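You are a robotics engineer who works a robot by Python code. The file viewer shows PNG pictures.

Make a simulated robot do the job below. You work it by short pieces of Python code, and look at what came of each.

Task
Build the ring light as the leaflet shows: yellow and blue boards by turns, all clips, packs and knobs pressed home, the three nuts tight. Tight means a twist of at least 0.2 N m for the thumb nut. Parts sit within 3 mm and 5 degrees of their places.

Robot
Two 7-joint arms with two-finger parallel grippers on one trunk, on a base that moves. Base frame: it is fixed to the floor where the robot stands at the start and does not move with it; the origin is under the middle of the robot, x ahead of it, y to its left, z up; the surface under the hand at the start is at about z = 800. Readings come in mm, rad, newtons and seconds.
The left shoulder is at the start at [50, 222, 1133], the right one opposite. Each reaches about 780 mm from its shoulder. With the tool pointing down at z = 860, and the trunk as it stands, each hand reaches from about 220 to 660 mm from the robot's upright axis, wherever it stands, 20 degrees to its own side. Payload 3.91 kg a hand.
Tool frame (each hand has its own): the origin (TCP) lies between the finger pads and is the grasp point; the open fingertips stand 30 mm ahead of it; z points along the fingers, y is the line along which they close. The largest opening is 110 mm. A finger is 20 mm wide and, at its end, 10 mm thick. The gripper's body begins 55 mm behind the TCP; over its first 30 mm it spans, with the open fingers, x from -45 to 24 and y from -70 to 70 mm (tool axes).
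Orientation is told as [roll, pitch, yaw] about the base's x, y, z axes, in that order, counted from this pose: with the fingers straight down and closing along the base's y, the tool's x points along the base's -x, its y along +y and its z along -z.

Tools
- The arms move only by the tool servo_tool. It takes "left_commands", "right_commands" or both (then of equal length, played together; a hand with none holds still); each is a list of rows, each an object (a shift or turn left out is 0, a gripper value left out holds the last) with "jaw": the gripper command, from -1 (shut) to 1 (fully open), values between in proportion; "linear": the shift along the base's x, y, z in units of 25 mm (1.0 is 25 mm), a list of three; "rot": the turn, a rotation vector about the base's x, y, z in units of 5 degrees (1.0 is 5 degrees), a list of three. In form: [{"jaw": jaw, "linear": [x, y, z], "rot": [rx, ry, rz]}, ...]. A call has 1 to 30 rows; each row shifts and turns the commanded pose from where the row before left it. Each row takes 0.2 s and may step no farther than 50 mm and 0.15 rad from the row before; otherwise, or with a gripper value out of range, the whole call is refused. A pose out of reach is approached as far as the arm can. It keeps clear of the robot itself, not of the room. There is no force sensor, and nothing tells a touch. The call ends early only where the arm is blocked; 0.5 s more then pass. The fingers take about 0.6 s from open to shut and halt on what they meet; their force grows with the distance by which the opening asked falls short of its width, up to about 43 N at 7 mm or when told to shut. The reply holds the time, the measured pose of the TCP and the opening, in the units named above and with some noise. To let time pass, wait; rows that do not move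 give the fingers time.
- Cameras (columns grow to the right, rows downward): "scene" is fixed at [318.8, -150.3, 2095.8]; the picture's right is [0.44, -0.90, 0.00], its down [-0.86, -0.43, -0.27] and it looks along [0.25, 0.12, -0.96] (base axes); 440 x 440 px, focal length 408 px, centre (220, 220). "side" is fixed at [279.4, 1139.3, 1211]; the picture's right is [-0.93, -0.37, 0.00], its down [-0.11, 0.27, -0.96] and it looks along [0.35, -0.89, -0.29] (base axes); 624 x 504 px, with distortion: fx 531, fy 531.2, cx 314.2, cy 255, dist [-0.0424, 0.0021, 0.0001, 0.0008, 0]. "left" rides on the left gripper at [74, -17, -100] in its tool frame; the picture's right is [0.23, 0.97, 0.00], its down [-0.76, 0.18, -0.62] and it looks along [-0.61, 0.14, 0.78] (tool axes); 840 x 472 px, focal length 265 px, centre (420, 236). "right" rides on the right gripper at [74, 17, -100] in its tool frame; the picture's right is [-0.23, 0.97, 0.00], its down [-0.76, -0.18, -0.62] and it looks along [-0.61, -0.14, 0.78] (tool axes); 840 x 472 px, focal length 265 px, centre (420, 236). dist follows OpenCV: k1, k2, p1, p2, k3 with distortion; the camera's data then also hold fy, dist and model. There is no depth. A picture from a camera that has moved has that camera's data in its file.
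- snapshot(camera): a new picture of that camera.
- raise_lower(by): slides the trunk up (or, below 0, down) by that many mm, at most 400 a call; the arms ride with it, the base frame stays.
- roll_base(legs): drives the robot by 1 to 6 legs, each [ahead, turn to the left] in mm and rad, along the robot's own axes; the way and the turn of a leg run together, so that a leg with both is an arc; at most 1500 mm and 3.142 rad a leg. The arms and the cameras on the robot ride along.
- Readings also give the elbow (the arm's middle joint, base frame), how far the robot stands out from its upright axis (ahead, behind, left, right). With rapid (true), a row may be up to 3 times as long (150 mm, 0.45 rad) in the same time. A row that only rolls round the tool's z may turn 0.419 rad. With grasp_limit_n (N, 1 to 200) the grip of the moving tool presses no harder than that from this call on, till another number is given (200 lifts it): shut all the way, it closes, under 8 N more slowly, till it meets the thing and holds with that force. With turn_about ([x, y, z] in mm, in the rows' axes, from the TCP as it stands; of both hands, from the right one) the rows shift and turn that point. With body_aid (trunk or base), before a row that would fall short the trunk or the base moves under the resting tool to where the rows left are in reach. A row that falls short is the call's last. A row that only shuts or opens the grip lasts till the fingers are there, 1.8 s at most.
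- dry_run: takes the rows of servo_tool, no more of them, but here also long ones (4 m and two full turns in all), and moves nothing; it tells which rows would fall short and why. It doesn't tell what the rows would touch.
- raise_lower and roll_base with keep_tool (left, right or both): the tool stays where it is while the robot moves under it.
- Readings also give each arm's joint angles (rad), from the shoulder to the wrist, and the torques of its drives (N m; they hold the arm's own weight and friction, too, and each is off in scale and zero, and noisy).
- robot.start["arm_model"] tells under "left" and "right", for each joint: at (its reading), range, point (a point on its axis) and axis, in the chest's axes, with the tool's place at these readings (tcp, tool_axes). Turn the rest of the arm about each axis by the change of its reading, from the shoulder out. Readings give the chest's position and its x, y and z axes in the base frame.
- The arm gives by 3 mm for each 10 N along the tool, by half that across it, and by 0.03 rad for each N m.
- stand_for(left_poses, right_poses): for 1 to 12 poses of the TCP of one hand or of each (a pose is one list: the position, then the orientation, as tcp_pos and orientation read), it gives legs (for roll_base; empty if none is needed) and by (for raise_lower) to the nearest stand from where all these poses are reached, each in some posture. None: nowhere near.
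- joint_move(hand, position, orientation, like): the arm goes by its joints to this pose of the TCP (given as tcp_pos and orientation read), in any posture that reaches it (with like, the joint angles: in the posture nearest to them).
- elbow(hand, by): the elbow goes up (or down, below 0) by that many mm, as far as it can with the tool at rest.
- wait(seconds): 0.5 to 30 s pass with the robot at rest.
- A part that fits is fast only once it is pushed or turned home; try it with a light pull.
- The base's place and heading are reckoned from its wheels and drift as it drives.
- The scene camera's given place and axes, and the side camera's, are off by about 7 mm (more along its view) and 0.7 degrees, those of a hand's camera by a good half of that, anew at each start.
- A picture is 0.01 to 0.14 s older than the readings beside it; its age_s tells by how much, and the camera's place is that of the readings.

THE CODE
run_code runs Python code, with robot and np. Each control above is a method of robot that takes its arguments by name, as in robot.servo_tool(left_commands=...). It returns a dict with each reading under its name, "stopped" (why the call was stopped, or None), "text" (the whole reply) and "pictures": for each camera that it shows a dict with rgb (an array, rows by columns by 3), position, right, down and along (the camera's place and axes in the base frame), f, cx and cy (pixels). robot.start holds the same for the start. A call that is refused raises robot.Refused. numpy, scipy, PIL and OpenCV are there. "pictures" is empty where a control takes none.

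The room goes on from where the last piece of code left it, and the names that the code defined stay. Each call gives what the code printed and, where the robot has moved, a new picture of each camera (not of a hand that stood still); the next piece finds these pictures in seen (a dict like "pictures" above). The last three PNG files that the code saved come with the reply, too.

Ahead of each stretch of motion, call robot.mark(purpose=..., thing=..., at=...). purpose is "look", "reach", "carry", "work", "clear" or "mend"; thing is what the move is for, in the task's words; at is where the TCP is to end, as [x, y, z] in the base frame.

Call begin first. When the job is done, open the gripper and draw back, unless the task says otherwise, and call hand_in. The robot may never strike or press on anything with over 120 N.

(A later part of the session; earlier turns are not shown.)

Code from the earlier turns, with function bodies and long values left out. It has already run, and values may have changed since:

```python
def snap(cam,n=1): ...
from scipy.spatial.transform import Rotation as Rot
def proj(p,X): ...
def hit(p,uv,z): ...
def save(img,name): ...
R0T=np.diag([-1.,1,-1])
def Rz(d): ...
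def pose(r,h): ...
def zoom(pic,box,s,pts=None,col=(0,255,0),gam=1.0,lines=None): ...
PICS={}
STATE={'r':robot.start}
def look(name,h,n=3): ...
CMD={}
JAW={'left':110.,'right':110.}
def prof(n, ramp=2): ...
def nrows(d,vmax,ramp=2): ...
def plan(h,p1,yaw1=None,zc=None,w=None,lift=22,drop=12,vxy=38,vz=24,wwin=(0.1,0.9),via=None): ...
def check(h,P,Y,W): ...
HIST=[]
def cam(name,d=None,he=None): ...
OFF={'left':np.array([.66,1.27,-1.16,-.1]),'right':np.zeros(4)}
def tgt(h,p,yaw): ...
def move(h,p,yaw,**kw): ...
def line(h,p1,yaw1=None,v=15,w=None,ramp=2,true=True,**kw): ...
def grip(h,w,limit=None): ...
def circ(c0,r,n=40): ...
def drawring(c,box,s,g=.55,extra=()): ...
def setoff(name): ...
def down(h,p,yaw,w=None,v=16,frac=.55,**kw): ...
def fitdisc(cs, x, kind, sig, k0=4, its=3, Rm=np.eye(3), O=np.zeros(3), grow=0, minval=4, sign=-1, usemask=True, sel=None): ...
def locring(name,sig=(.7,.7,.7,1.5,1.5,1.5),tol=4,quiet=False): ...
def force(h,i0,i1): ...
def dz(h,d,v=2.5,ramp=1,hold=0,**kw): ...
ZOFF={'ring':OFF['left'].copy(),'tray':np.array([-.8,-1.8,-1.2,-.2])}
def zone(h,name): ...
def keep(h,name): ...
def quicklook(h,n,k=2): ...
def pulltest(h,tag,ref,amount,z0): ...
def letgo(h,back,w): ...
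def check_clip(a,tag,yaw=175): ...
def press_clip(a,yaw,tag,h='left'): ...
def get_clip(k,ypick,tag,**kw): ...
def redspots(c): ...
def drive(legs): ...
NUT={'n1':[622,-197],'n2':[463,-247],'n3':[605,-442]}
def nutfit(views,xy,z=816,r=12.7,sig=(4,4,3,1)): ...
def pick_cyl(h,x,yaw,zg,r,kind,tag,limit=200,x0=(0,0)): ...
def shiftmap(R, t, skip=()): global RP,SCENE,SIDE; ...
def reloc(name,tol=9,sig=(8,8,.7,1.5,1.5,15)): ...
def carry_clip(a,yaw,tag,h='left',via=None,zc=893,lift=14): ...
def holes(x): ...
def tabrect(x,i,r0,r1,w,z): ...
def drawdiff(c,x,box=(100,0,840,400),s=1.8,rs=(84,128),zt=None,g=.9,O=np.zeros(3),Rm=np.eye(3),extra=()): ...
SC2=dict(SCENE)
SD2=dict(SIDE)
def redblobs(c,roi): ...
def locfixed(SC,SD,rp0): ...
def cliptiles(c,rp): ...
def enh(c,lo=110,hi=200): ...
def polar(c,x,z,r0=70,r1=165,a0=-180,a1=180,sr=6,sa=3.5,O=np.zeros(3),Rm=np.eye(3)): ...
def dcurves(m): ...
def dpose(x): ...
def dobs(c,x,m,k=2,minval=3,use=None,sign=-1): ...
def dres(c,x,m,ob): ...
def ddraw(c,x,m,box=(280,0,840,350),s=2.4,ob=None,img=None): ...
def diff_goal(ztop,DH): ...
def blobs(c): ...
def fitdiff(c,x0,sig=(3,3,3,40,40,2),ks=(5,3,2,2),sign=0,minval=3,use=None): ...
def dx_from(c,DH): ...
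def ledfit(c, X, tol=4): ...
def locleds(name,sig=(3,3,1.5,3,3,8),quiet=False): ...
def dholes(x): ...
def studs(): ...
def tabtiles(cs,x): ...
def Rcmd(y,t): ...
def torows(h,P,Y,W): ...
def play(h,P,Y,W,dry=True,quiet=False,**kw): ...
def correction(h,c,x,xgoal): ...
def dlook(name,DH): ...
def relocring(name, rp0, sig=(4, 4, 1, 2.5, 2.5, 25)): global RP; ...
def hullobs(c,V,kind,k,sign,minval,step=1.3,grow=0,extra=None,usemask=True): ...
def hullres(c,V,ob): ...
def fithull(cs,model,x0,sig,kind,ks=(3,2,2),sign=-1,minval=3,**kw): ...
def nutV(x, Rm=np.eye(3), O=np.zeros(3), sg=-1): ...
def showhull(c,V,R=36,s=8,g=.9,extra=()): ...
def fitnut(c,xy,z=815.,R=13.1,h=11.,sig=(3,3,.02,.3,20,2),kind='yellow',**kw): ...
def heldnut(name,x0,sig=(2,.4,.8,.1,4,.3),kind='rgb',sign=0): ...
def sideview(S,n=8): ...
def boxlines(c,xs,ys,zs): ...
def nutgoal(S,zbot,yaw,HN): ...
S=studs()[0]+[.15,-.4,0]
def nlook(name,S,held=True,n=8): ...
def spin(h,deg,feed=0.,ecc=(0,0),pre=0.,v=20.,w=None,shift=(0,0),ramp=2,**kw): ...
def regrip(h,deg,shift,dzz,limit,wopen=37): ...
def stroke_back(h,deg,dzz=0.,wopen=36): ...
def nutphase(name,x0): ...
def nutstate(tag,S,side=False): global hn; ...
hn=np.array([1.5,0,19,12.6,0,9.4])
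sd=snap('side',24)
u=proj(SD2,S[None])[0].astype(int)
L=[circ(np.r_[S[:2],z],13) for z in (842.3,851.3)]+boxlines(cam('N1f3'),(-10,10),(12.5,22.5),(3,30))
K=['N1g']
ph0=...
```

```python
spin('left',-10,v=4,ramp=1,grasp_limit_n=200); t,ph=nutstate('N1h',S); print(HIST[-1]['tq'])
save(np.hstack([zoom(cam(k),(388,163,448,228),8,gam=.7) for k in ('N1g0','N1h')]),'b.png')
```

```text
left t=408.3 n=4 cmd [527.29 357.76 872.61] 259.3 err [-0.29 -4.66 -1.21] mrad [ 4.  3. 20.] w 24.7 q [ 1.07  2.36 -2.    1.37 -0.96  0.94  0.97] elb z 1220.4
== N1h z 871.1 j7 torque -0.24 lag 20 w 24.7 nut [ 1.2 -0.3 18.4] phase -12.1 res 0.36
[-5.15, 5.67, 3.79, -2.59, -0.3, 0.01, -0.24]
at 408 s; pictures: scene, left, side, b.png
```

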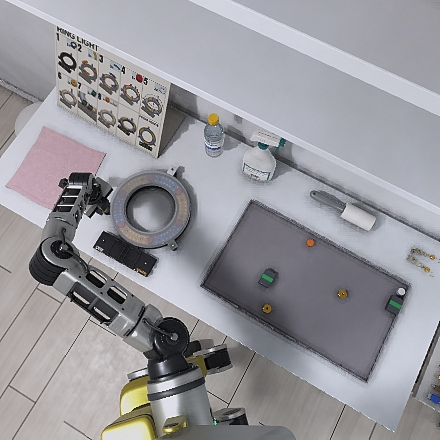

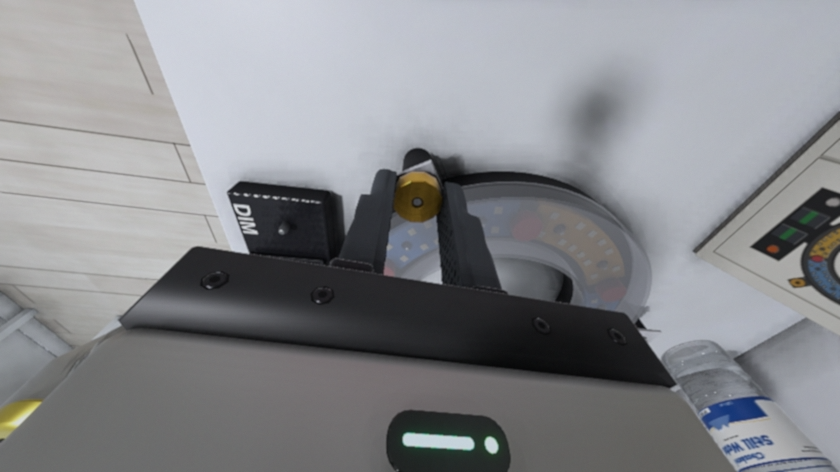

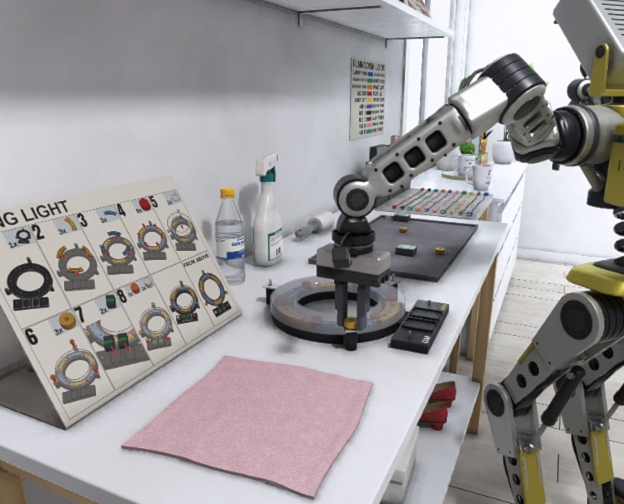

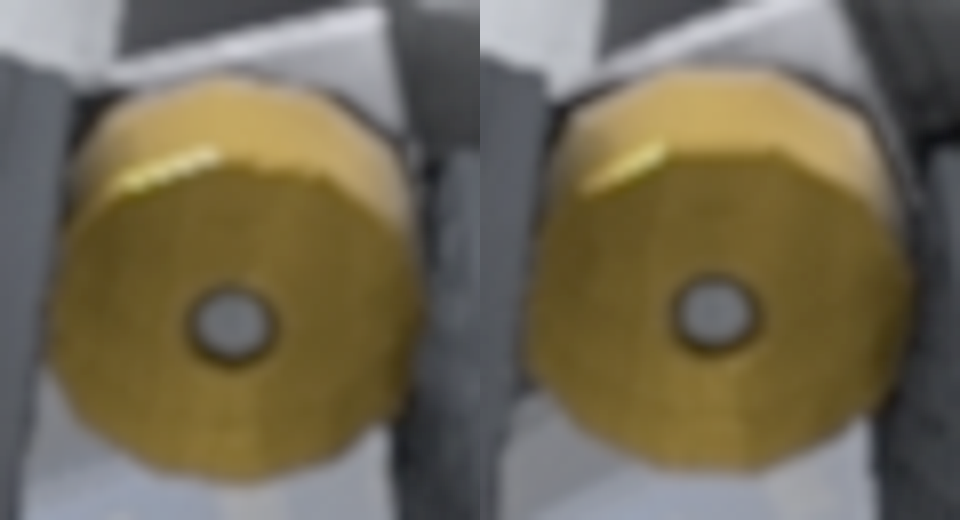

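```python
def tq7(h,n=3):
    out=[]
    for i in range(n):
        r=robot.wait(seconds=.5); STATE['r']=r; p,R=pose(r,h); out.append((r[h+'_joint torques'][6],round(1000*Rot.from_matrix(R@Rcmd(CMD[h]['yaw'],np.zeros(3)).T).as_rotvec()[2])))
    return out
print(tq7('left',3))
robot.mark(purpose='clear',thing='thumb nut',at=[float(S[0]),float(S[1]),900.])
grip('left',40,limit=200); print(HIST[-1]['tq'][6])
look('N1i','left',8); c=cam('N1i'); hn2,res=nutphase('N1i',[hn[0],hn[1],hn[2],12.6,0,9.4]); print(hn2)
save(np.hstack([zoom(cam(k),(388,163,448,228),8,gam=.7) for k in ('N1h','N1i')]),'b.png'); save(sideview(S,16),'a.png')
```

```text
[(-0.08, 14), (-0.07, 12), (-0.05, 11)]
left t=410.4 n=1 cmd [527.29 357.76 872.61] 259.3 err [-0.29 -4.66 -1.21] mrad [ 5.  2. 11.] w 39.7 q [ 1.07  2.36 -2.    1.37 -0.96  0.94  0.97] elb z 1222.5
0.07
N1i cam rel [ 74.87 -17.3  -99.78] rot dev mrad [-0.47 -0.02 -0.19]
[  1.46  -0.25  17.88  12.6  -10.67   9.42]
at 410 s; pictures: scene, left, side, b.png, a.png
```

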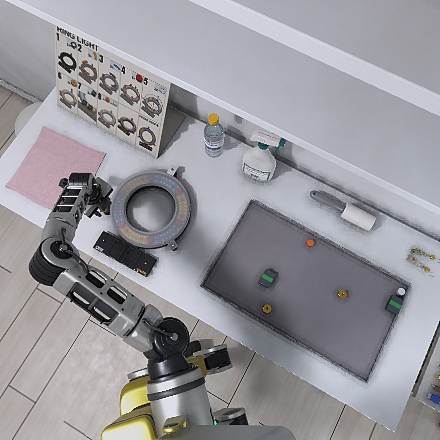

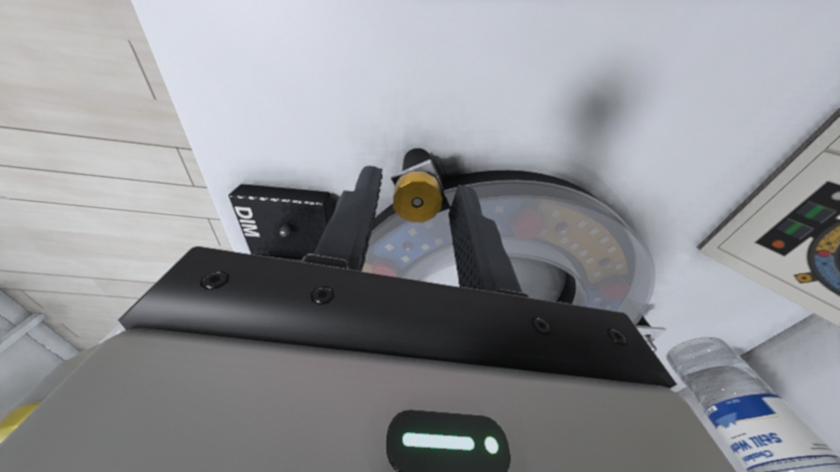

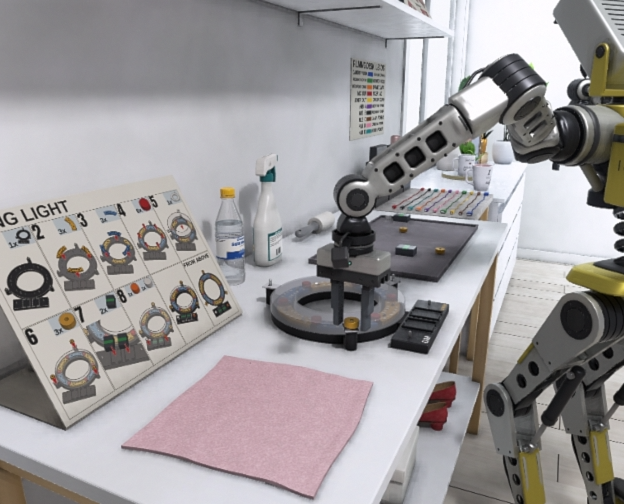

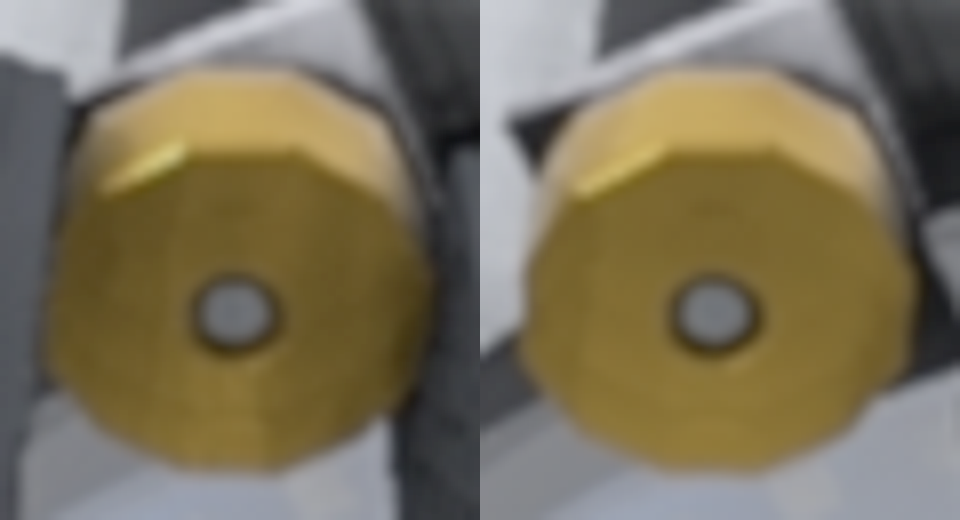

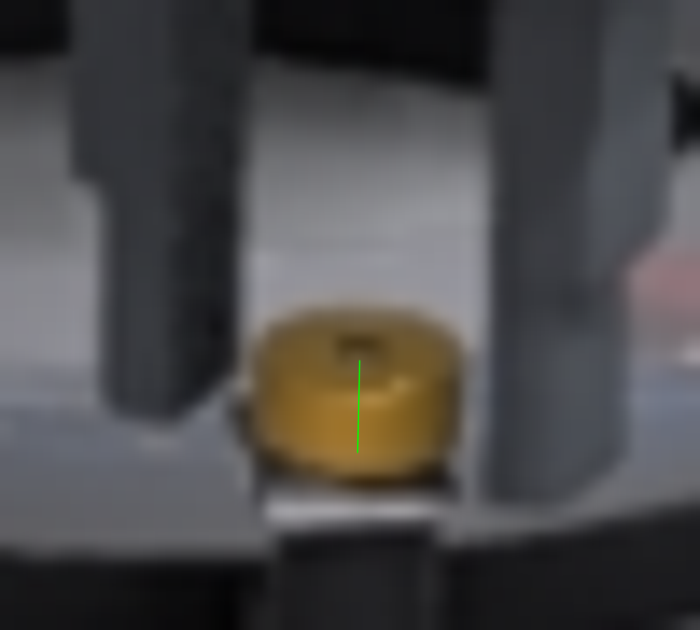

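```python
NUT['n2']=[459.5,-246.]; NUT['n3']=[602.5,-443.]
def reach_nut(k,yaw,tag,lift=22):
    zone('left','tray'); xy=np.array(NUT[k],float)
    robot.mark(purpose='reach',thing='thumb nut',at=[float(xy[0]),float(xy[1]),838.])
    move('left',np.r_[xy,866],yaw,zc=902,lift=lift,drop=0,vz=16)
    look(tag,'left',6); setoff(tag); keep('left','tray'); c=cam(tag)
    x,sd,n=fitdisc([c],[xy[0],xy[1],818,12.6],'yellowraw',[5,5,.01,.2],k0=6); print(x,n)
    xn=fitnut(c,x[:2],z=818.,R=13.,h=9.4,sig=(3,3,.02,.15,20,.3),kind='rgb',sign=0,ks=(2,1.5,1.5),minval=2); save(showhull(c,nutV(xn)),'a.png'); return xn
ZOFF['tray']=np.array([-.5,-3.6,-1.,.3])
print(STATE['r']['left_grip_width'],JAW)
XN=reach_nut('n2',246,'O0')
```

```text
39.7 {'left': 40.0, 'right': 110.0}
left t=415.2 n=20 cmd [ 460.  -242.4  867. ] 245.7 err [-1.  -4.2 -1.1] mrad [ 3.  3. 10.] w 39.7 q [ 0.6   0.96 -0.76  2.24 -1.99  1.83  3.01] elb z 988.9
O0 cam rel [  73.43  -17.23 -100.06] rot dev mrad [-0.88  0.   -0.99]
[ 463.35 -249.94  818.     13.03] [72]
nut (array([ 463.37, -250.11,  818.  ,   13.31,    6.93,    9.8 ]), array([0.04, 0.07, 0.02, 0.04, 0.88, 0.27]), 97, 0.22791365198859362)
at 415 s; pictures: scene, left, side, a.png
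```

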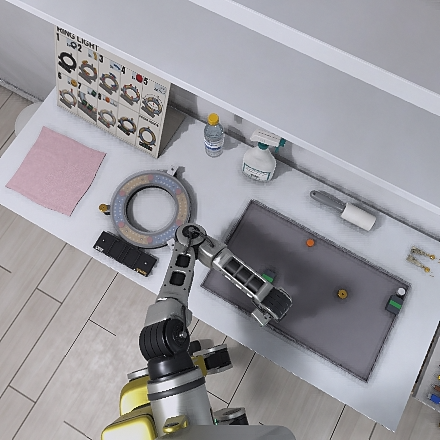

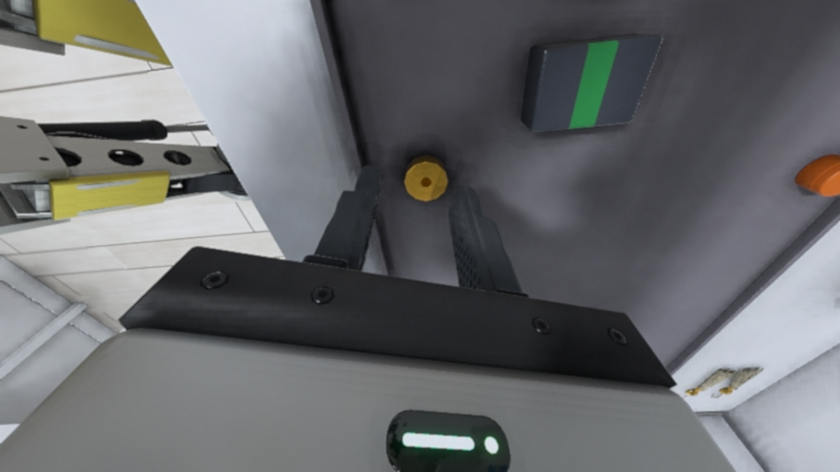

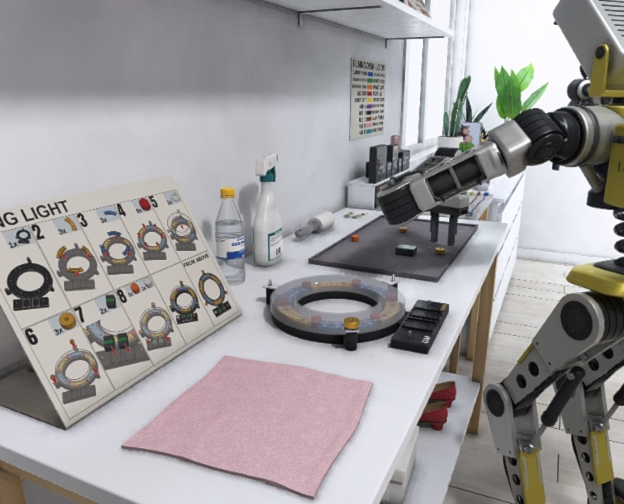

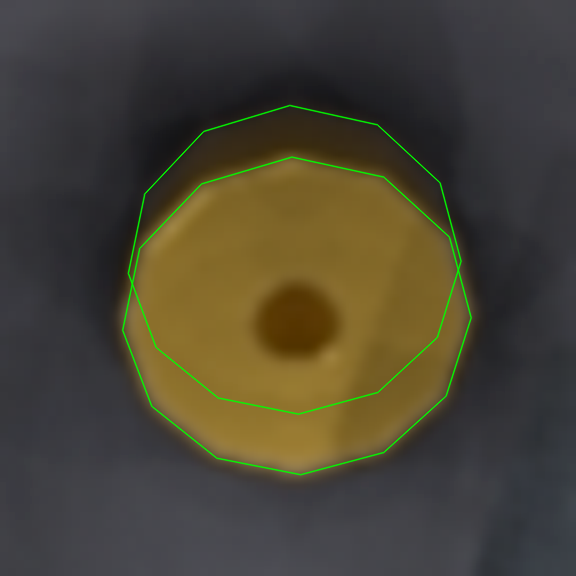

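```python
def pick_nut(XN,yaws,tag):
    for yy in yaws:
        try:
            down('left',[XN[0],XN[1],837.6],yy,v=10); break
        except RuntimeError as e:
            print(yy,e)
            if 'fall short' not in str(e): raise
    else: raise RuntimeError('no yaw')
    grip('left',0,limit=200); look(tag,'left',8); c=cam(tag); print(c['tcp'],c['w'])
    hn,V=heldnut(tag,[0,0,c['tcp'][2]-818.3,13.0,0,9.4],sig=(2,.4,.6,.06,6,.2)); save(showhull(c,V,R=45,s=10),'a.png'); return hn
HN0=pick_nut(XN,(246,244,242),'O1')
S=studs()[2]; zone('left','ring')
for yy in (370,390,405,420):
    P,Y,Wd=plan('left',*tgt('left',np.r_[S[:2],906],yy),zc=906,lift=22,drop=0); t=check('left',P,Y,Wd); print(yy,len(P),t[:200])
```

```text
left t=416.4 n=4 cmd [ 464.52 -245.73  838.67] 245.4 err [-0.42 -4.37 -0.67] mrad [2. 1. 9.] w 39.7 q [ 0.56  0.96 -0.79  2.19 -2.07  1.75  2.96] elb z 984.0
left t=417.0 n=1 cmd [ 464.52 -245.73  838.67] 245.4 err [-0.62 -4.47 -1.07] mrad [2. 1. 9.] w 23.1 q [ 0.56  0.96 -0.79  2.19 -2.07  1.75  2.96] elb z 984.0
O1 cam rel [ 74.27 -18.77 -98.99] rot dev mrad [-1.21 -0.39  1.94]
[ 463.29 -249.82  837.21] 23.1
O1 held nut [ 1.98 -0.22 16.65 13.14 -4.98  9.65] [0.48 0.12 0.8  0.09 0.88 0.21] (66, 0.12415158639314361)
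370 19 left hand would fall short: row 4, 5, 6, 7, 8, 9, 10, 11, 12, 13, 14, 15, 16, 17, 18, 19 (row 4: joint 6, 7 at its end (1 is at the shoulder); short by 16.0 mm and 0.087 rad; another posture of the ar
390 22 left hand would fall short: row 4, 5, 6, 7, 8, 9, 10, 11, 12, 13, 14, 15, 16, 17, 18, 19, 20, 21, 22 (row 4: joint 6, 7 at its end (1 is at the shoulder); short by 15.0 mm and 0.087 rad; another postu
405 23 left hand would fall short: row 4, 5, 6, 7, 8, 9, 10, 11, 12, 13, 14, 15, 16, 17, 18, 19, 20, 21, 22, 23 (row 4: joint 6, 7 at its end (1 is at the shoulder); short by 15.0 mm and 0.087 rad; another p
420 25 left hand would fall short: row 4, 5, 6, 7, 8, 9, 10, 11, 12, 13, 14, 15, 16, 17, 18, 19, 20, 21, 22, 23, 24, 25 (row 4: joint 6, 7 at its end (1 is at the shoulder); short by 14.0 mm and 0.087 rad; a
at 417 s; pictures: scene, left, side, a.png
```

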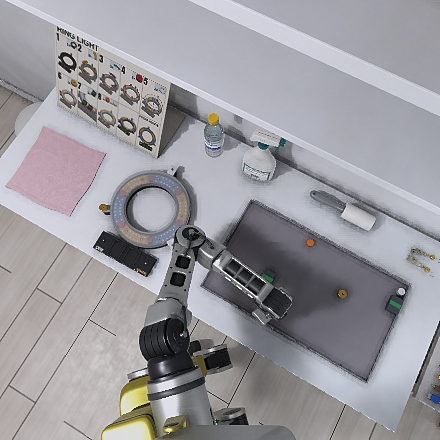

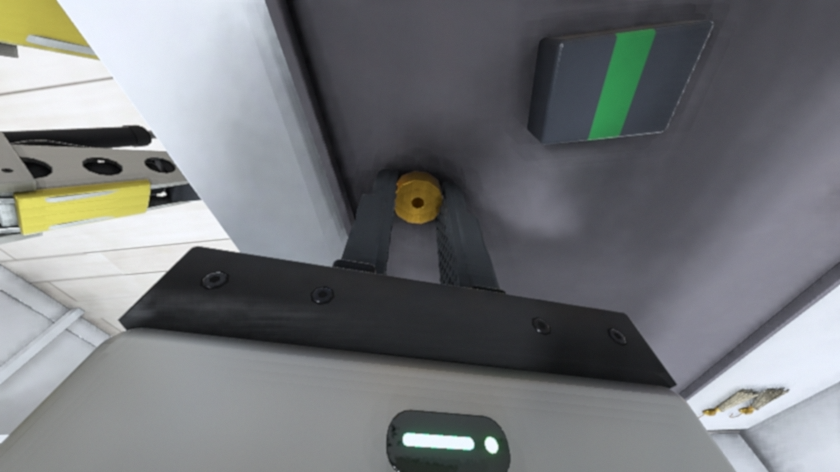

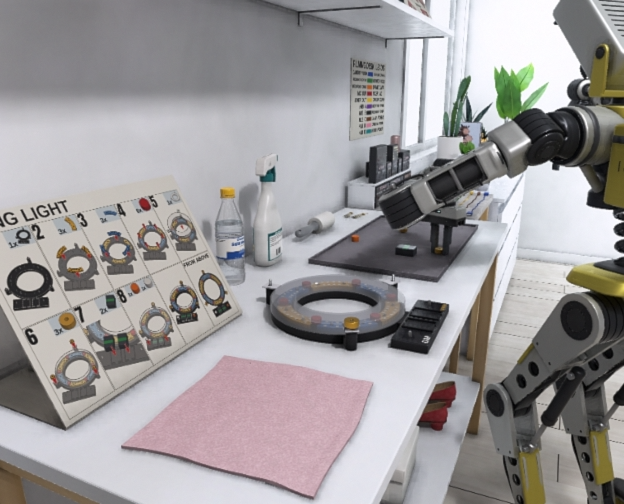

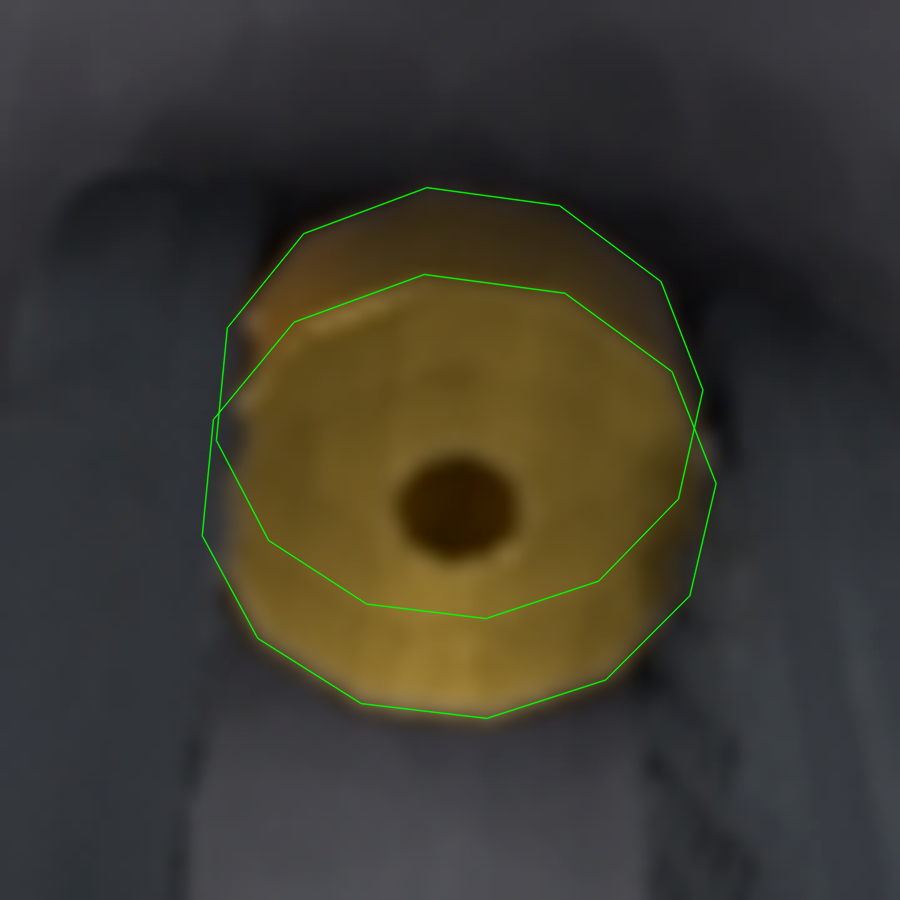

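```python
HN0,V=heldnut('O1',[1,0,18.3,13.1,-5,9.5],sig=(2,.4,.05,.2,6,.2))
def plan_late(h,p,yaw,zc,lift,delay,vxy=34,vz=22,w=None):
    p1,y1=tgt(h,p,yaw); y0=CMD[h]['yaw']; ny=nrows(y1-y0,8.4,1)
    while True:
        P,Y,Wd=plan(h,p1,y0,zc=zc,lift=lift,drop=0,vxy=vxy,vz=vz,w=w)
        if len(P)>=ny+delay: break
        vxy-=.5
    n=len(P); Y=y0+(y1-y0)*np.r_[np.zeros(delay),prof(n-delay,1)]
    return P,Y,Wd
S=studs()[1]; zone('left','ring')
for yy in (350,365,380,395):
  for delay in (4,6,8):
    p=nutgoal(S,849.5+26,yy,HN0); P,Y,Wd=plan_late('left',p,yy,p[2]+.3,22,delay); t=check('left',P,Y,Wd); print(yy,delay,len(P),t[:140])
```

```text
O1 held nut [ 1.04 -0.01 18.3  13.39 -5.22  9.59] [0.06 0.06 0.05 0.05 0.87 0.19] (67, 0.11054768542044298)
350 4 20 every row is in reach
350 6 20 every row is in reach
350 8 22 every row is in reach
365 4 20 every row is in reach
365 6 22 every row is in reach
365 8 24 every row is in reach
380 4 21 left hand would fall short: row 13, 14, 15, 16, 17, 19, 20, 21 (row 13: joint 6, 7 at its end (1 is at the shoulder); short by 31.0 mm and 0
380 6 23 every row is in reach
380 8 25 every row is in reach
395 4 23 left hand would fall short: row 9, 10, 11, 12, 13, 14, 15, 16, 17, 18, 19, 20, 21, 22, 23 (row 9: joint 6, 7 at its end (1 is at the shoulde
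395 6 25 every row is in reach
395 8 27 every row is in reach
at 417 s; pictures: scene, side
```

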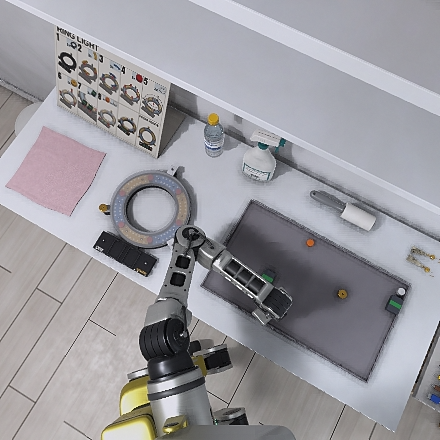

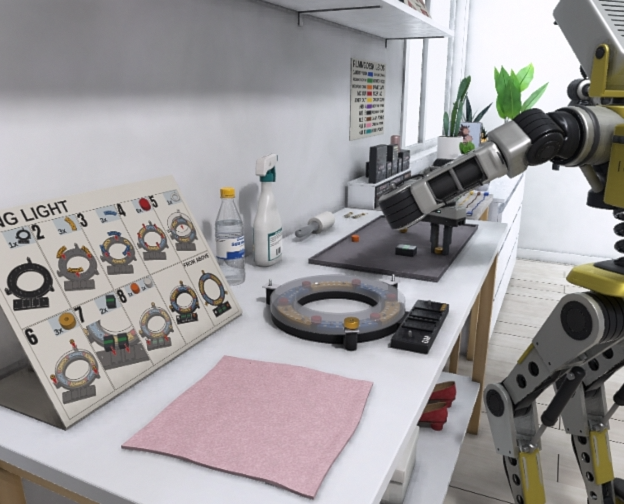

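```python
NB=14.9
p=nutgoal(S,849.5+32,380,HN0); robot.mark(purpose='carry',thing='thumb nut',at=[float(p[0]),float(p[1]),875.])
r=play('left',*plan_late('left',p,380,p[2]+.3,22,8)); print(r["left joints allow a turn about the tool's z of"])
def studfix(name,S):
    look(name,'left',10); PICS[name]['d']=np.zeros(6); locring(name,sig=(1.5,1.5,1,2,2,3),tol=5,quiet=True); c=locleds(name,sig=(1.5,1.5,1,2,2,3))
    ex=[circ(np.r_[S[:2],z],r) for z,r in ((837.4,3),(848.5,3),(849.5,2.15),(800.3,9.2))]; uu=proj(c,S[None])[0].astype(int); box=(uu[0]-25,uu[1]-38,uu[0]+25,uu[1]+14)
    save(np.hstack([zoom(c,box,13,gam=.8,lines=[proj(c,l) for l in ex]),zoom(c,box,13,gam=.8)]),'a.png'); print('box',box,'tip px',proj(c,S[None])); save(drawring(c,(0,0,840,300),1.6,g=1.),'b.png'); return c
c=studfix('O2',S)
```

```text
left t=422.4 n=25 cmd [744.71 220.71 916.27] 379.3 err [-1.61 -5.11 -2.27] mrad [-8. -2. 12.] w 23.1 q [-0.43  2.   -1.03  0.9  -0.07  1.06  3.02] elb z 1226.7
[6.283, 0.0]
O2 cam rel [  72.56  -17.29 -101.49] rot dev mrad [-1.72 -1.8   2.56]
O2 leds 26 d [ 1.65  2.71 -1.   -1.4  -0.52  7.17] tcp [745.37 218.41 913.62]
  board 60 12 mean px [-0.77 -0.27] sd [0.55 0.28]
  board 0 12 mean px [0.11 0.26] sd [0.15 0.42]
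  board 120 2 mean px [0.38 1.36] sd [0.21 0.32]
box (np.int64(392), np.int64(124), np.int64(442), np.int64(176)) tip px [[417.16 162.67]]
at 422 s; pictures: scene, left, side, a.png, b.png
```

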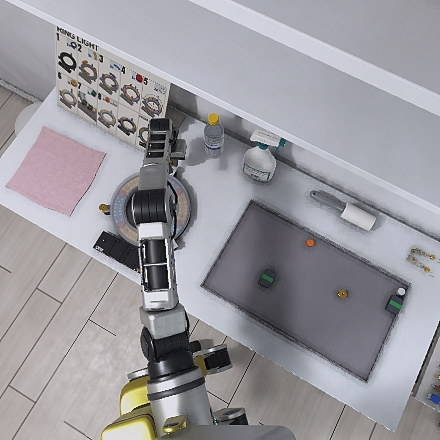

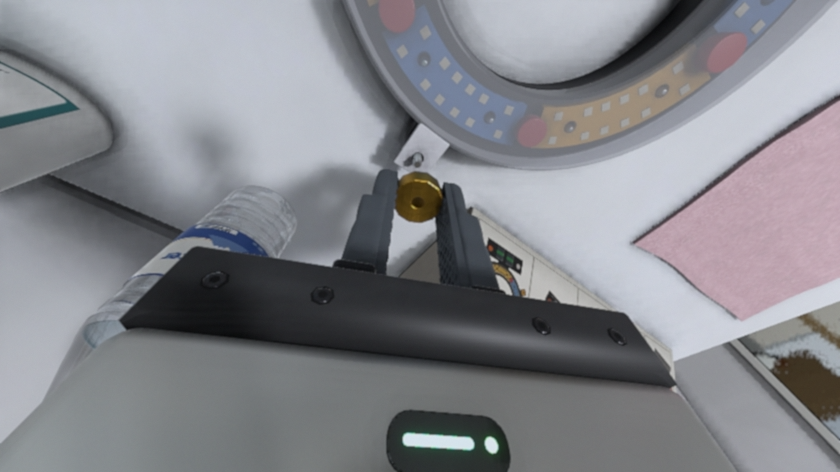

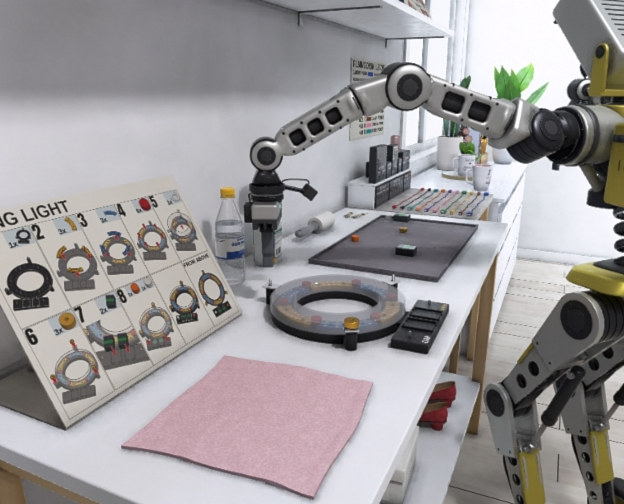

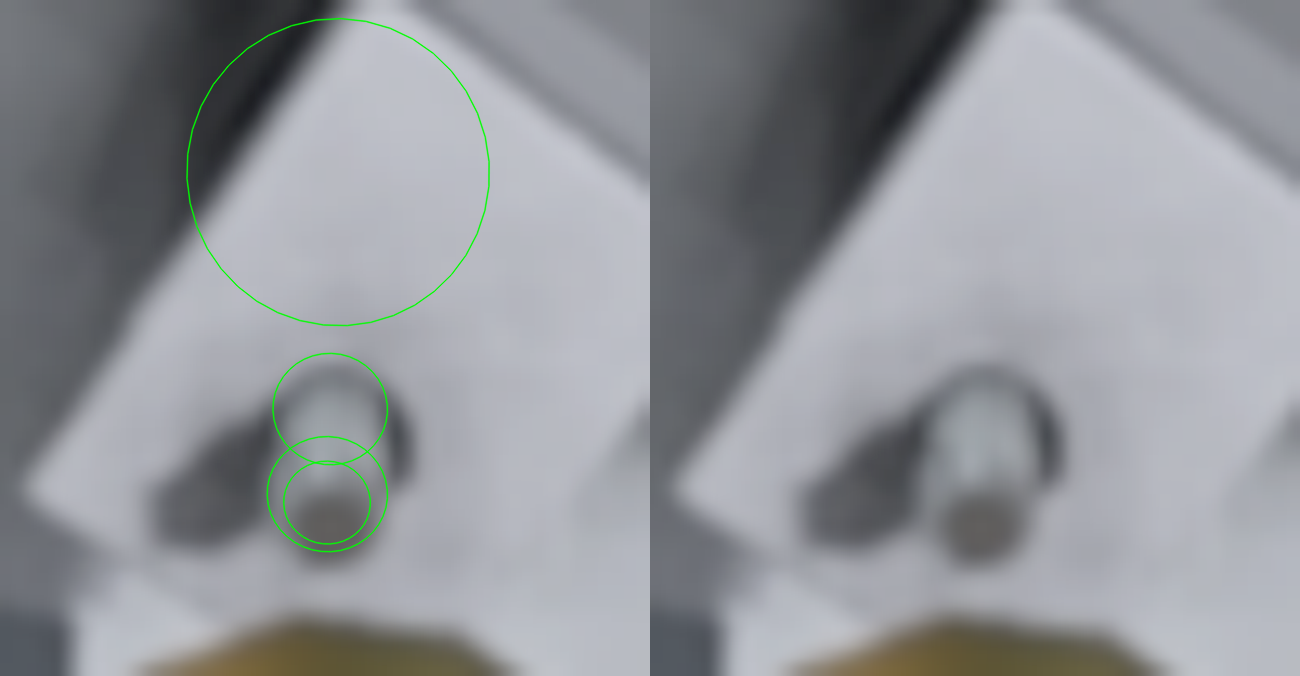

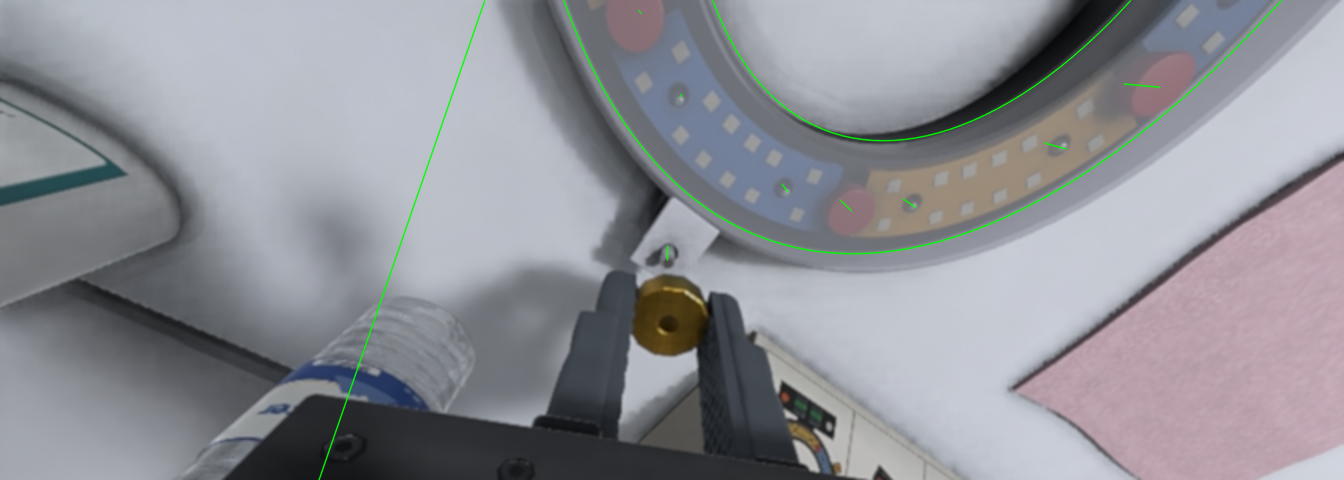

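```python
Sobs=hit(c,np.array([[392+329/13,124+528/13]]),849.5)[0]; print(Sobs-S); S=Sobs
setoff('O2'); print(OFF['left'])
line('left',nutgoal(S,849.5+2,376,HN0),376,v=9)
def relloc(name,ref,n=8):
    look(name,'left',n); PICS[name]['d']=PICS[ref]['d'].copy(); c=locleds(name,sig=(2.5,2.5,1,2,2,5)); return c
def nutcheck(c,S):
    nb=c['tcp']+c['R']@[HN0[0],HN0[1],HN0[2]+NB]; print('nut bottom vs stud tip',nb-S)
    sd=snap('side',20); SD2['rgb']=sd['rgb']; u=proj(SD2,S[None])[0].astype(int); box=(u[0]-18,u[1]-22,u[0]+18,u[1]+30); V=nutV(HN0,c['R'],c['tcp'],sg=1)
    L=boxlines(c,(-10,10),(13,23),(3,30))+[V[:12],V[12:]]+[circ(np.r_[S[:2],z],9.2) for z in (800.3,834.3)]+[np.array([S,S-[0,0,12]])]
    save(np.hstack([zoom(SD2,box,16,gam=.7,lines=[proj(SD2,l) for l in L]),zoom(SD2,box,16,gam=.7)]),'a.png'); return nb
c=relloc('O3','O2'); nb=nutcheck(c,S)
```

```text
Traceback (most recent call last):
  File "code135", line 2, in <module>
    Sobs=hit(c,np.array([[392+329/13,124+528/13]]),849.5)[0]; print(Sobs-S); S=Sobs
         ~~~^^^^^^^^^^^^^^^^^^^^^^^^^^^^^^^^^^^^^^^^^^^^^
  File "code3", line 24, in hit
    d=ray(p,uv); return p['position']+d*(z-p['position'][2])/d[2]
  File "code3", line 19, in ray
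    x=(uv[0]-p['cx'])/p['f']; y=(uv[1]-p['cy'])/p.get('fy',p['f'])
                                 ~~^^^
IndexError: index 1 is out of bounds for axis 0 with size 1
at 422 s; pictures: none, as the robot has not moved
```

```python
Sobs=hit(c,np.array([392+329/13,124+528/13]),849.5); print(Sobs-S); S=Sobs
setoff('O2'); print(OFF['left'])
line('left',nutgoal(S,849.5+2,376,HN0),376,v=9)
def relloc(name,ref,n=8):
    look(name,'left',n); PICS[name]['d']=PICS[ref]['d'].copy(); c=locleds(name,sig=(2.5,2.5,1,2,2,5)); return c
def nutcheck(c,S):
    nb=c['tcp']+c['R']@[HN0[0],HN0[1],HN0[2]+NB]; print('nut bottom vs stud tip',nb-S)
    sd=snap('side',20); SD2['rgb']=sd['rgb']; u=proj(SD2,S[None])[0].astype(int); box=(u[0]-18,u[1]-22,u[0]+18,u[1]+30); V=nutV(HN0,c['R'],c['tcp'],sg=1)
    L=boxlines(c,(-10,10),(13,23),(3,30))+[V[:12],V[12:]]+[circ(np.r_[S[:2],z],9.2) for z in (800.3,834.3)]+[np.array([S,S-[0,0,12]])]
    save(np.hstack([zoom(SD2,box,16,gam=.7,lines=[proj(SD2,l) for l in L]),zoom(SD2,box,16,gam=.7)]),'a.png'); return nb
c=relloc('O3','O2'); nb=nutcheck(c,S)
```

```text
[1.04 0.8  0.01]
[ 0.66 -2.29 -2.64  1.02]
left t=423.9 n=6 cmd [744.4  219.24 887.34] 375.0 err [-1.7  -2.84 -2.24] mrad [-5. -1. 11.] w 23.1 q [-0.52  1.96 -0.97  0.89 -0.05  1.02  2.94] elb z 1210.7
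O3 cam rel [  74.02  -16.51 -101.02] rot dev mrad [ 1.73  2.85 -0.34]
O3 leds 24 d [ 2.15  1.59  0.06 -1.34 -0.77 14.91] tcp [744.74 218.13 885.52]
  board 60 12 mean px [-0.44 -0.21] sd [0.76 0.41]
  board 0 12 mean px [0.22 0.11] sd [0.3  0.64]
nut bottom vs stud tip [-0.28  0.93  2.82]
at 424 s; pictures: scene, left, side, a.png
```

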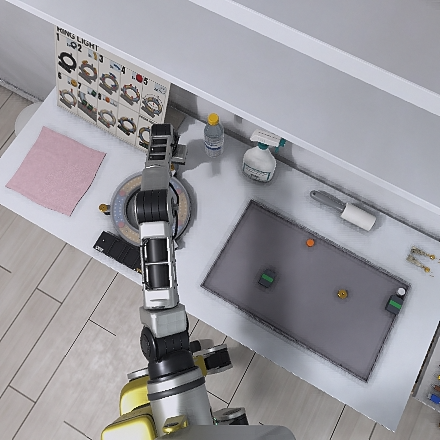

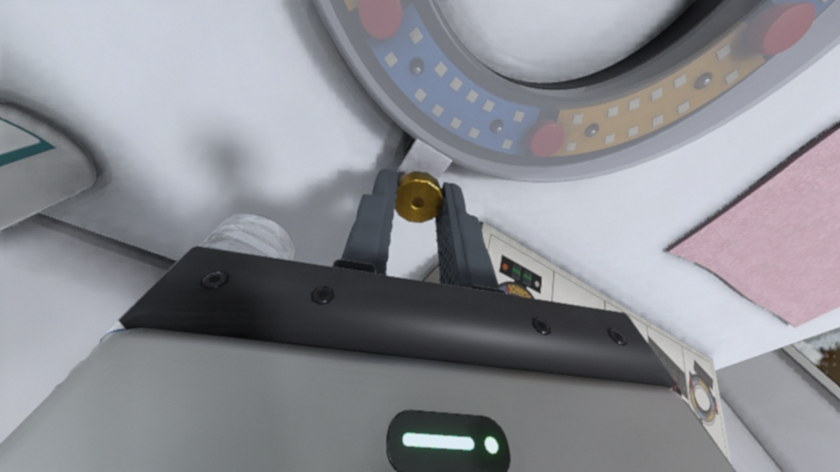

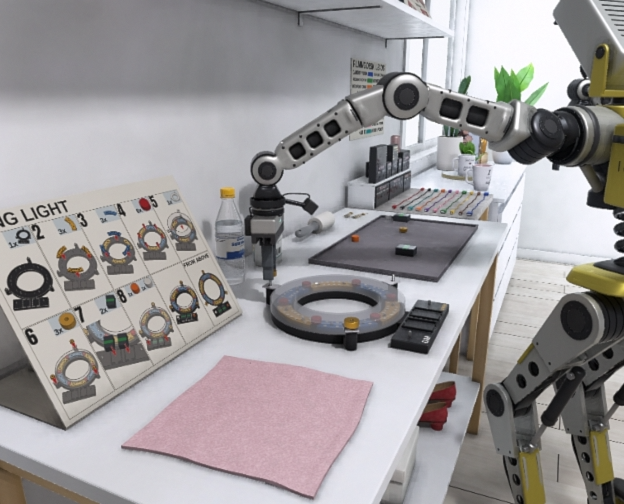

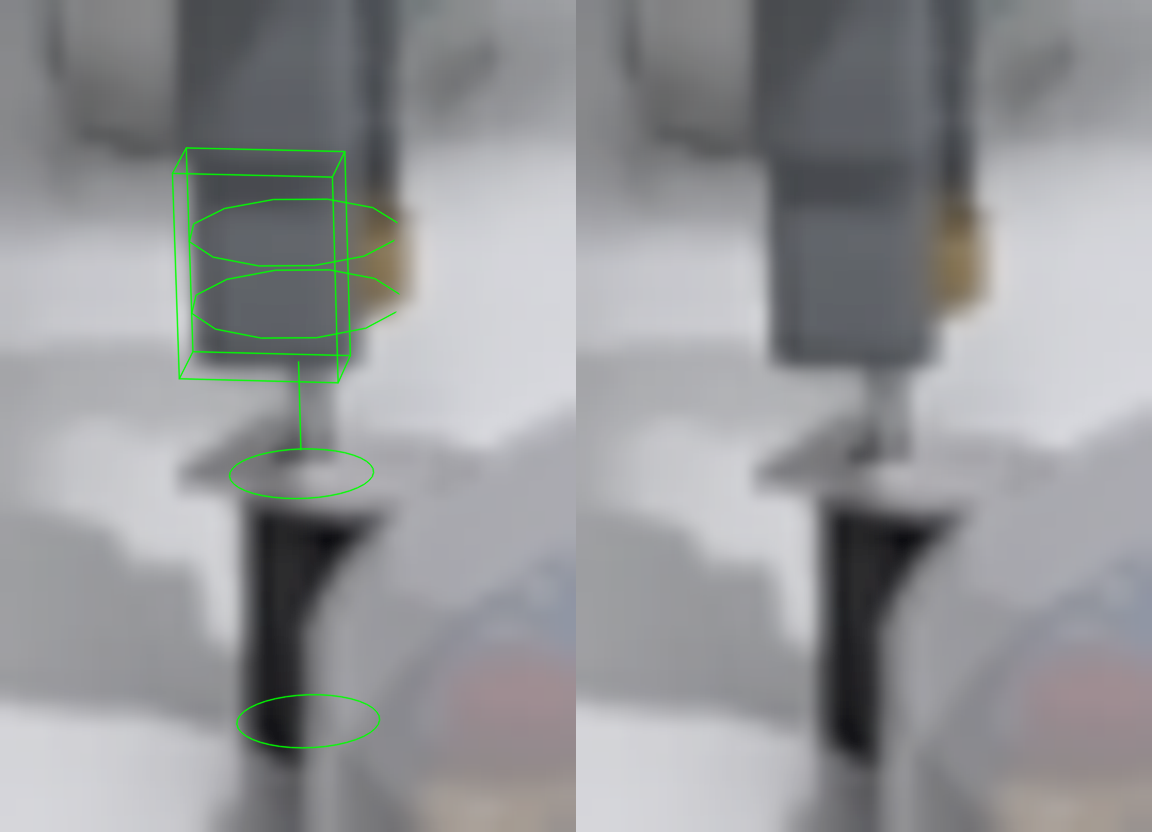

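```python
def slip_on(d,tag,ref,S):
    robot.mark(purpose='work',thing='thumb nut',at=[float(S[0]),float(S[1]),870.])
    z0=cam(ref)['tcp'][2]; p0=CMD['left']['p']; u_=np.array([.6,1,1,1]); zz=np.array([.3,1.5,4.,6.8])
    play('left',p0+np.outer(u_,[d[0],d[1],0])-np.outer(zz,[0,0,1]),np.full(4,CMD['left']['yaw']),np.zeros(4)); F=force('left',-2,-1)
    c=relloc(tag,ref,4); nb=c['tcp']+c['R']@[HN0[0],HN0[1],HN0[2]+NB]; print('went down %.1f'%(z0-c['tcp'][2]),'F',F,'nut vs stud',nb-S); return c,z0-c['tcp'][2],nb
c,went,nb=slip_on([.25,-1.1],'O4','O3',S)
assert went>5.2
dz('left',-(c['tcp'][2]-873.6+1.3),v=2.5); F=force('left',-2,-1); c=relloc('O5','O4',4); print(F,c['tcp']); nb=nutcheck(c,S)
print(STATE['r']["left joints allow a turn about the tool's z of"])
```

```text
left t=425.1 n=4 cmd [744.65 218.14 880.54] 375.0 err [-2.45 -2.74 -1.64] mrad [-5. -1. 11.] w 23.1 q [-0.53  1.95 -0.95  0.89 -0.06  1.    2.94] elb z 1207.7
O4 cam rel [  72.8   -18.1  -101.41] rot dev mrad [-0.   -0.06  1.24]
O4 leds 24 d [ 2.    1.89 -0.35 -1.7  -1.08 13.86] tcp [744.79 216.99 879.12]
  board 60 12 mean px [-0.57 -0.2 ] sd [0.77 0.4 ]
  board 0 12 mean px [0.21 0.11] sd [0.31 0.63]
went down 6.4 F [ 0.08 -0.63 -0.07  0.02  0.06  0.05] nut vs stud [-0.18 -0.19 -3.58]
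left t=426.0 n=4 cmd [744.65 218.14 873.72] 375.0 err [-1.25 -4.14  0.48] mrad [-3. -1. 11.] w 23.1 q [-0.56  1.93 -0.92  0.88 -0.07  1.    2.95] elb z 1202.5
O5 cam rel [  72.25  -15.55 -100.35] rot dev mrad [0.04 0.08 0.68]
O5 leds 24 d [ 1.26  2.24 -0.81 -2.   -1.24 14.41] tcp [745.18 216.97 873.53]
  board 60 12 mean px [-0.64 -0.22] sd [0.72 0.43]
  board 0 12 mean px [0.22 0.07] sd [0.29 0.71]
[-1.33  0.13 -1.92 -0.09 -0.08 -0.01] [745.18 216.97 873.53]
nut bottom vs stud tip [ 0.2  -0.15 -9.17]
[6.283, -0.175]
at 426 s; pictures: scene, left, side, a.png
```

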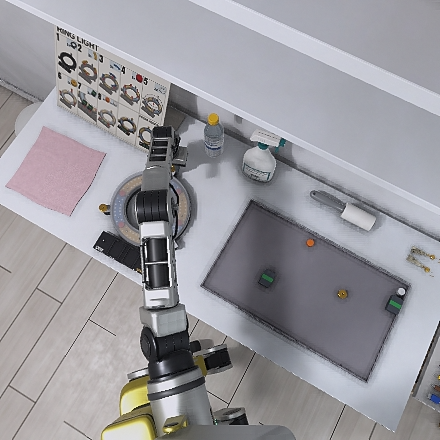

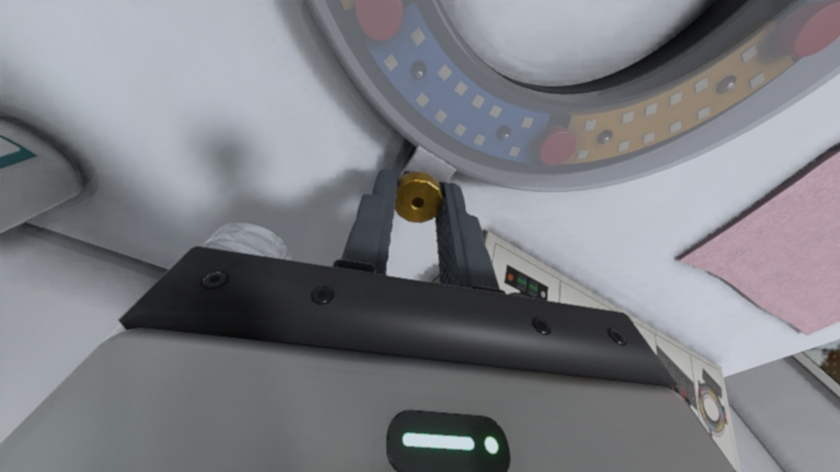

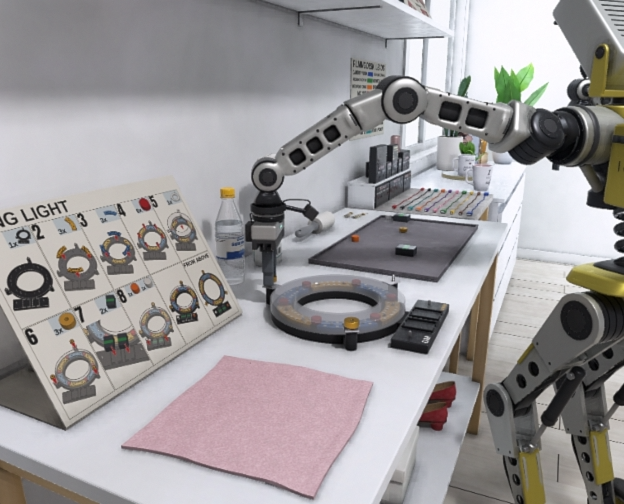

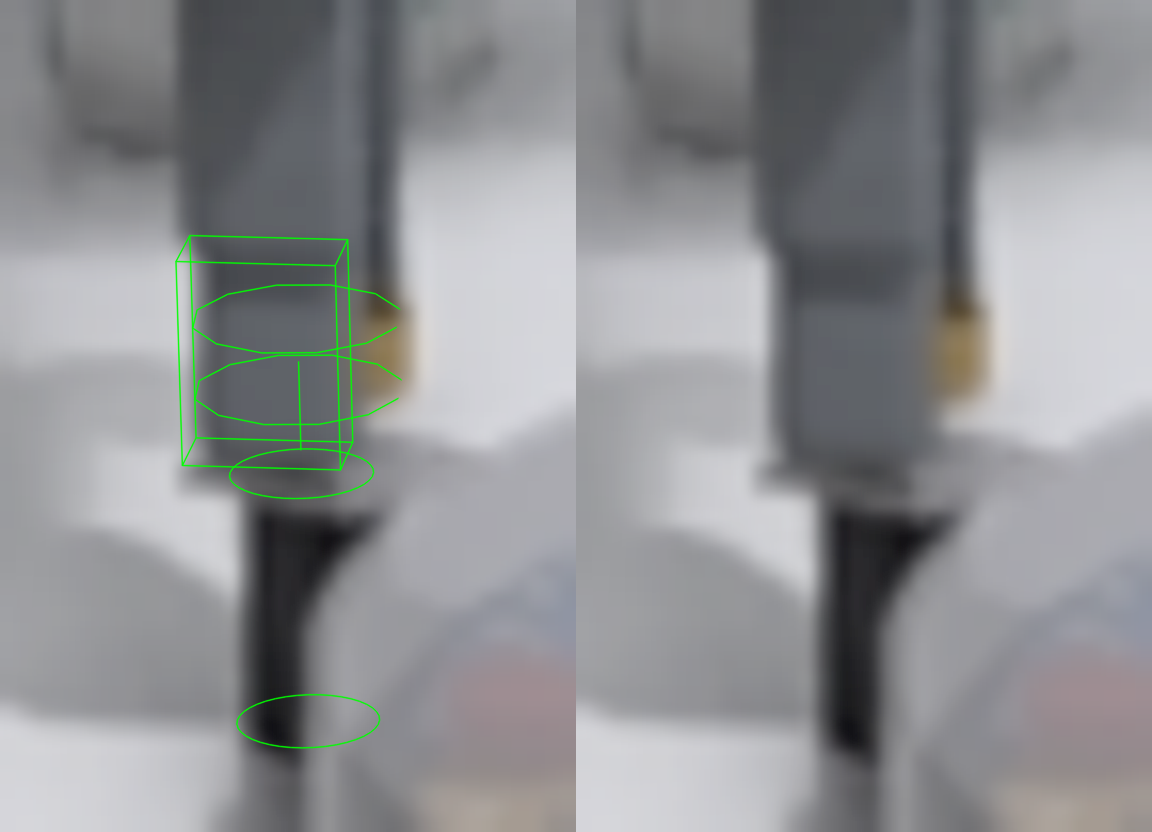

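```python
Lb=[circ([884,131,z],33) for z in (801,880,950)]+[circ([S[0],S[1],z],112) for z in (955,1000)]+[np.array([[772,290,800],[772+.55*200,290,1000]])]
sc=snap('scene',6); SC2['rgb']=sc['rgb']
save(np.hstack([zoom(SD2,(180,150,340,320),4,lines=[proj(SD2,l) for l in Lb]),zoom(SC2,(120,90,250,203),6.02,lines=[proj(SC2,l) for l in Lb])[:680]]),'a.png')
def spinplan(h,deg,feed=0.,ecc=(0,0),pre=0.,v=20.,shift=(0,0),ramp=2):
    n=nrows(deg,v,ramp); s=prof(n,ramp); y0=CMD[h]['yaw']; Y=y0+deg*s; e=np.r_[ecc,0.]
    P=np.array([CMD[h]['p']+Rz(y0)@R0T@e-Rz(y)@R0T@e for y in Y]); P[:,2]-=feed*s+pre*np.clip(np.arange(1,n+1)/2,0,1); P[:,:2]+=np.outer(s,shift)
    return P,Y,np.full(n,JAW[h])
for d in (-350,-360,-370,-380,-390): print(d,check('left',*spinplan('left',d))[:150])
```

```text
-350 every row is in reach
-360 every row is in reach
-370 left hand would fall short: row 21 (row 21: joint 7 at its end (1 is at the shoulder); short by 0.0 mm and 0.105 rad; another posture of the arm reach
-380 left hand would fall short: row 21, 22 (row 21: joint 7 at its end (1 is at the shoulder); short by 0.0 mm and 0.192 rad; another posture of the arm r
-390 left hand would fall short: row 20, 21, 22 (row 20: joint 7 at its end (1 is at the shoulder); short by 0.0 mm and 0.122 rad; another posture of the a
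at 426 s; pictures: scene, side, a.png
```

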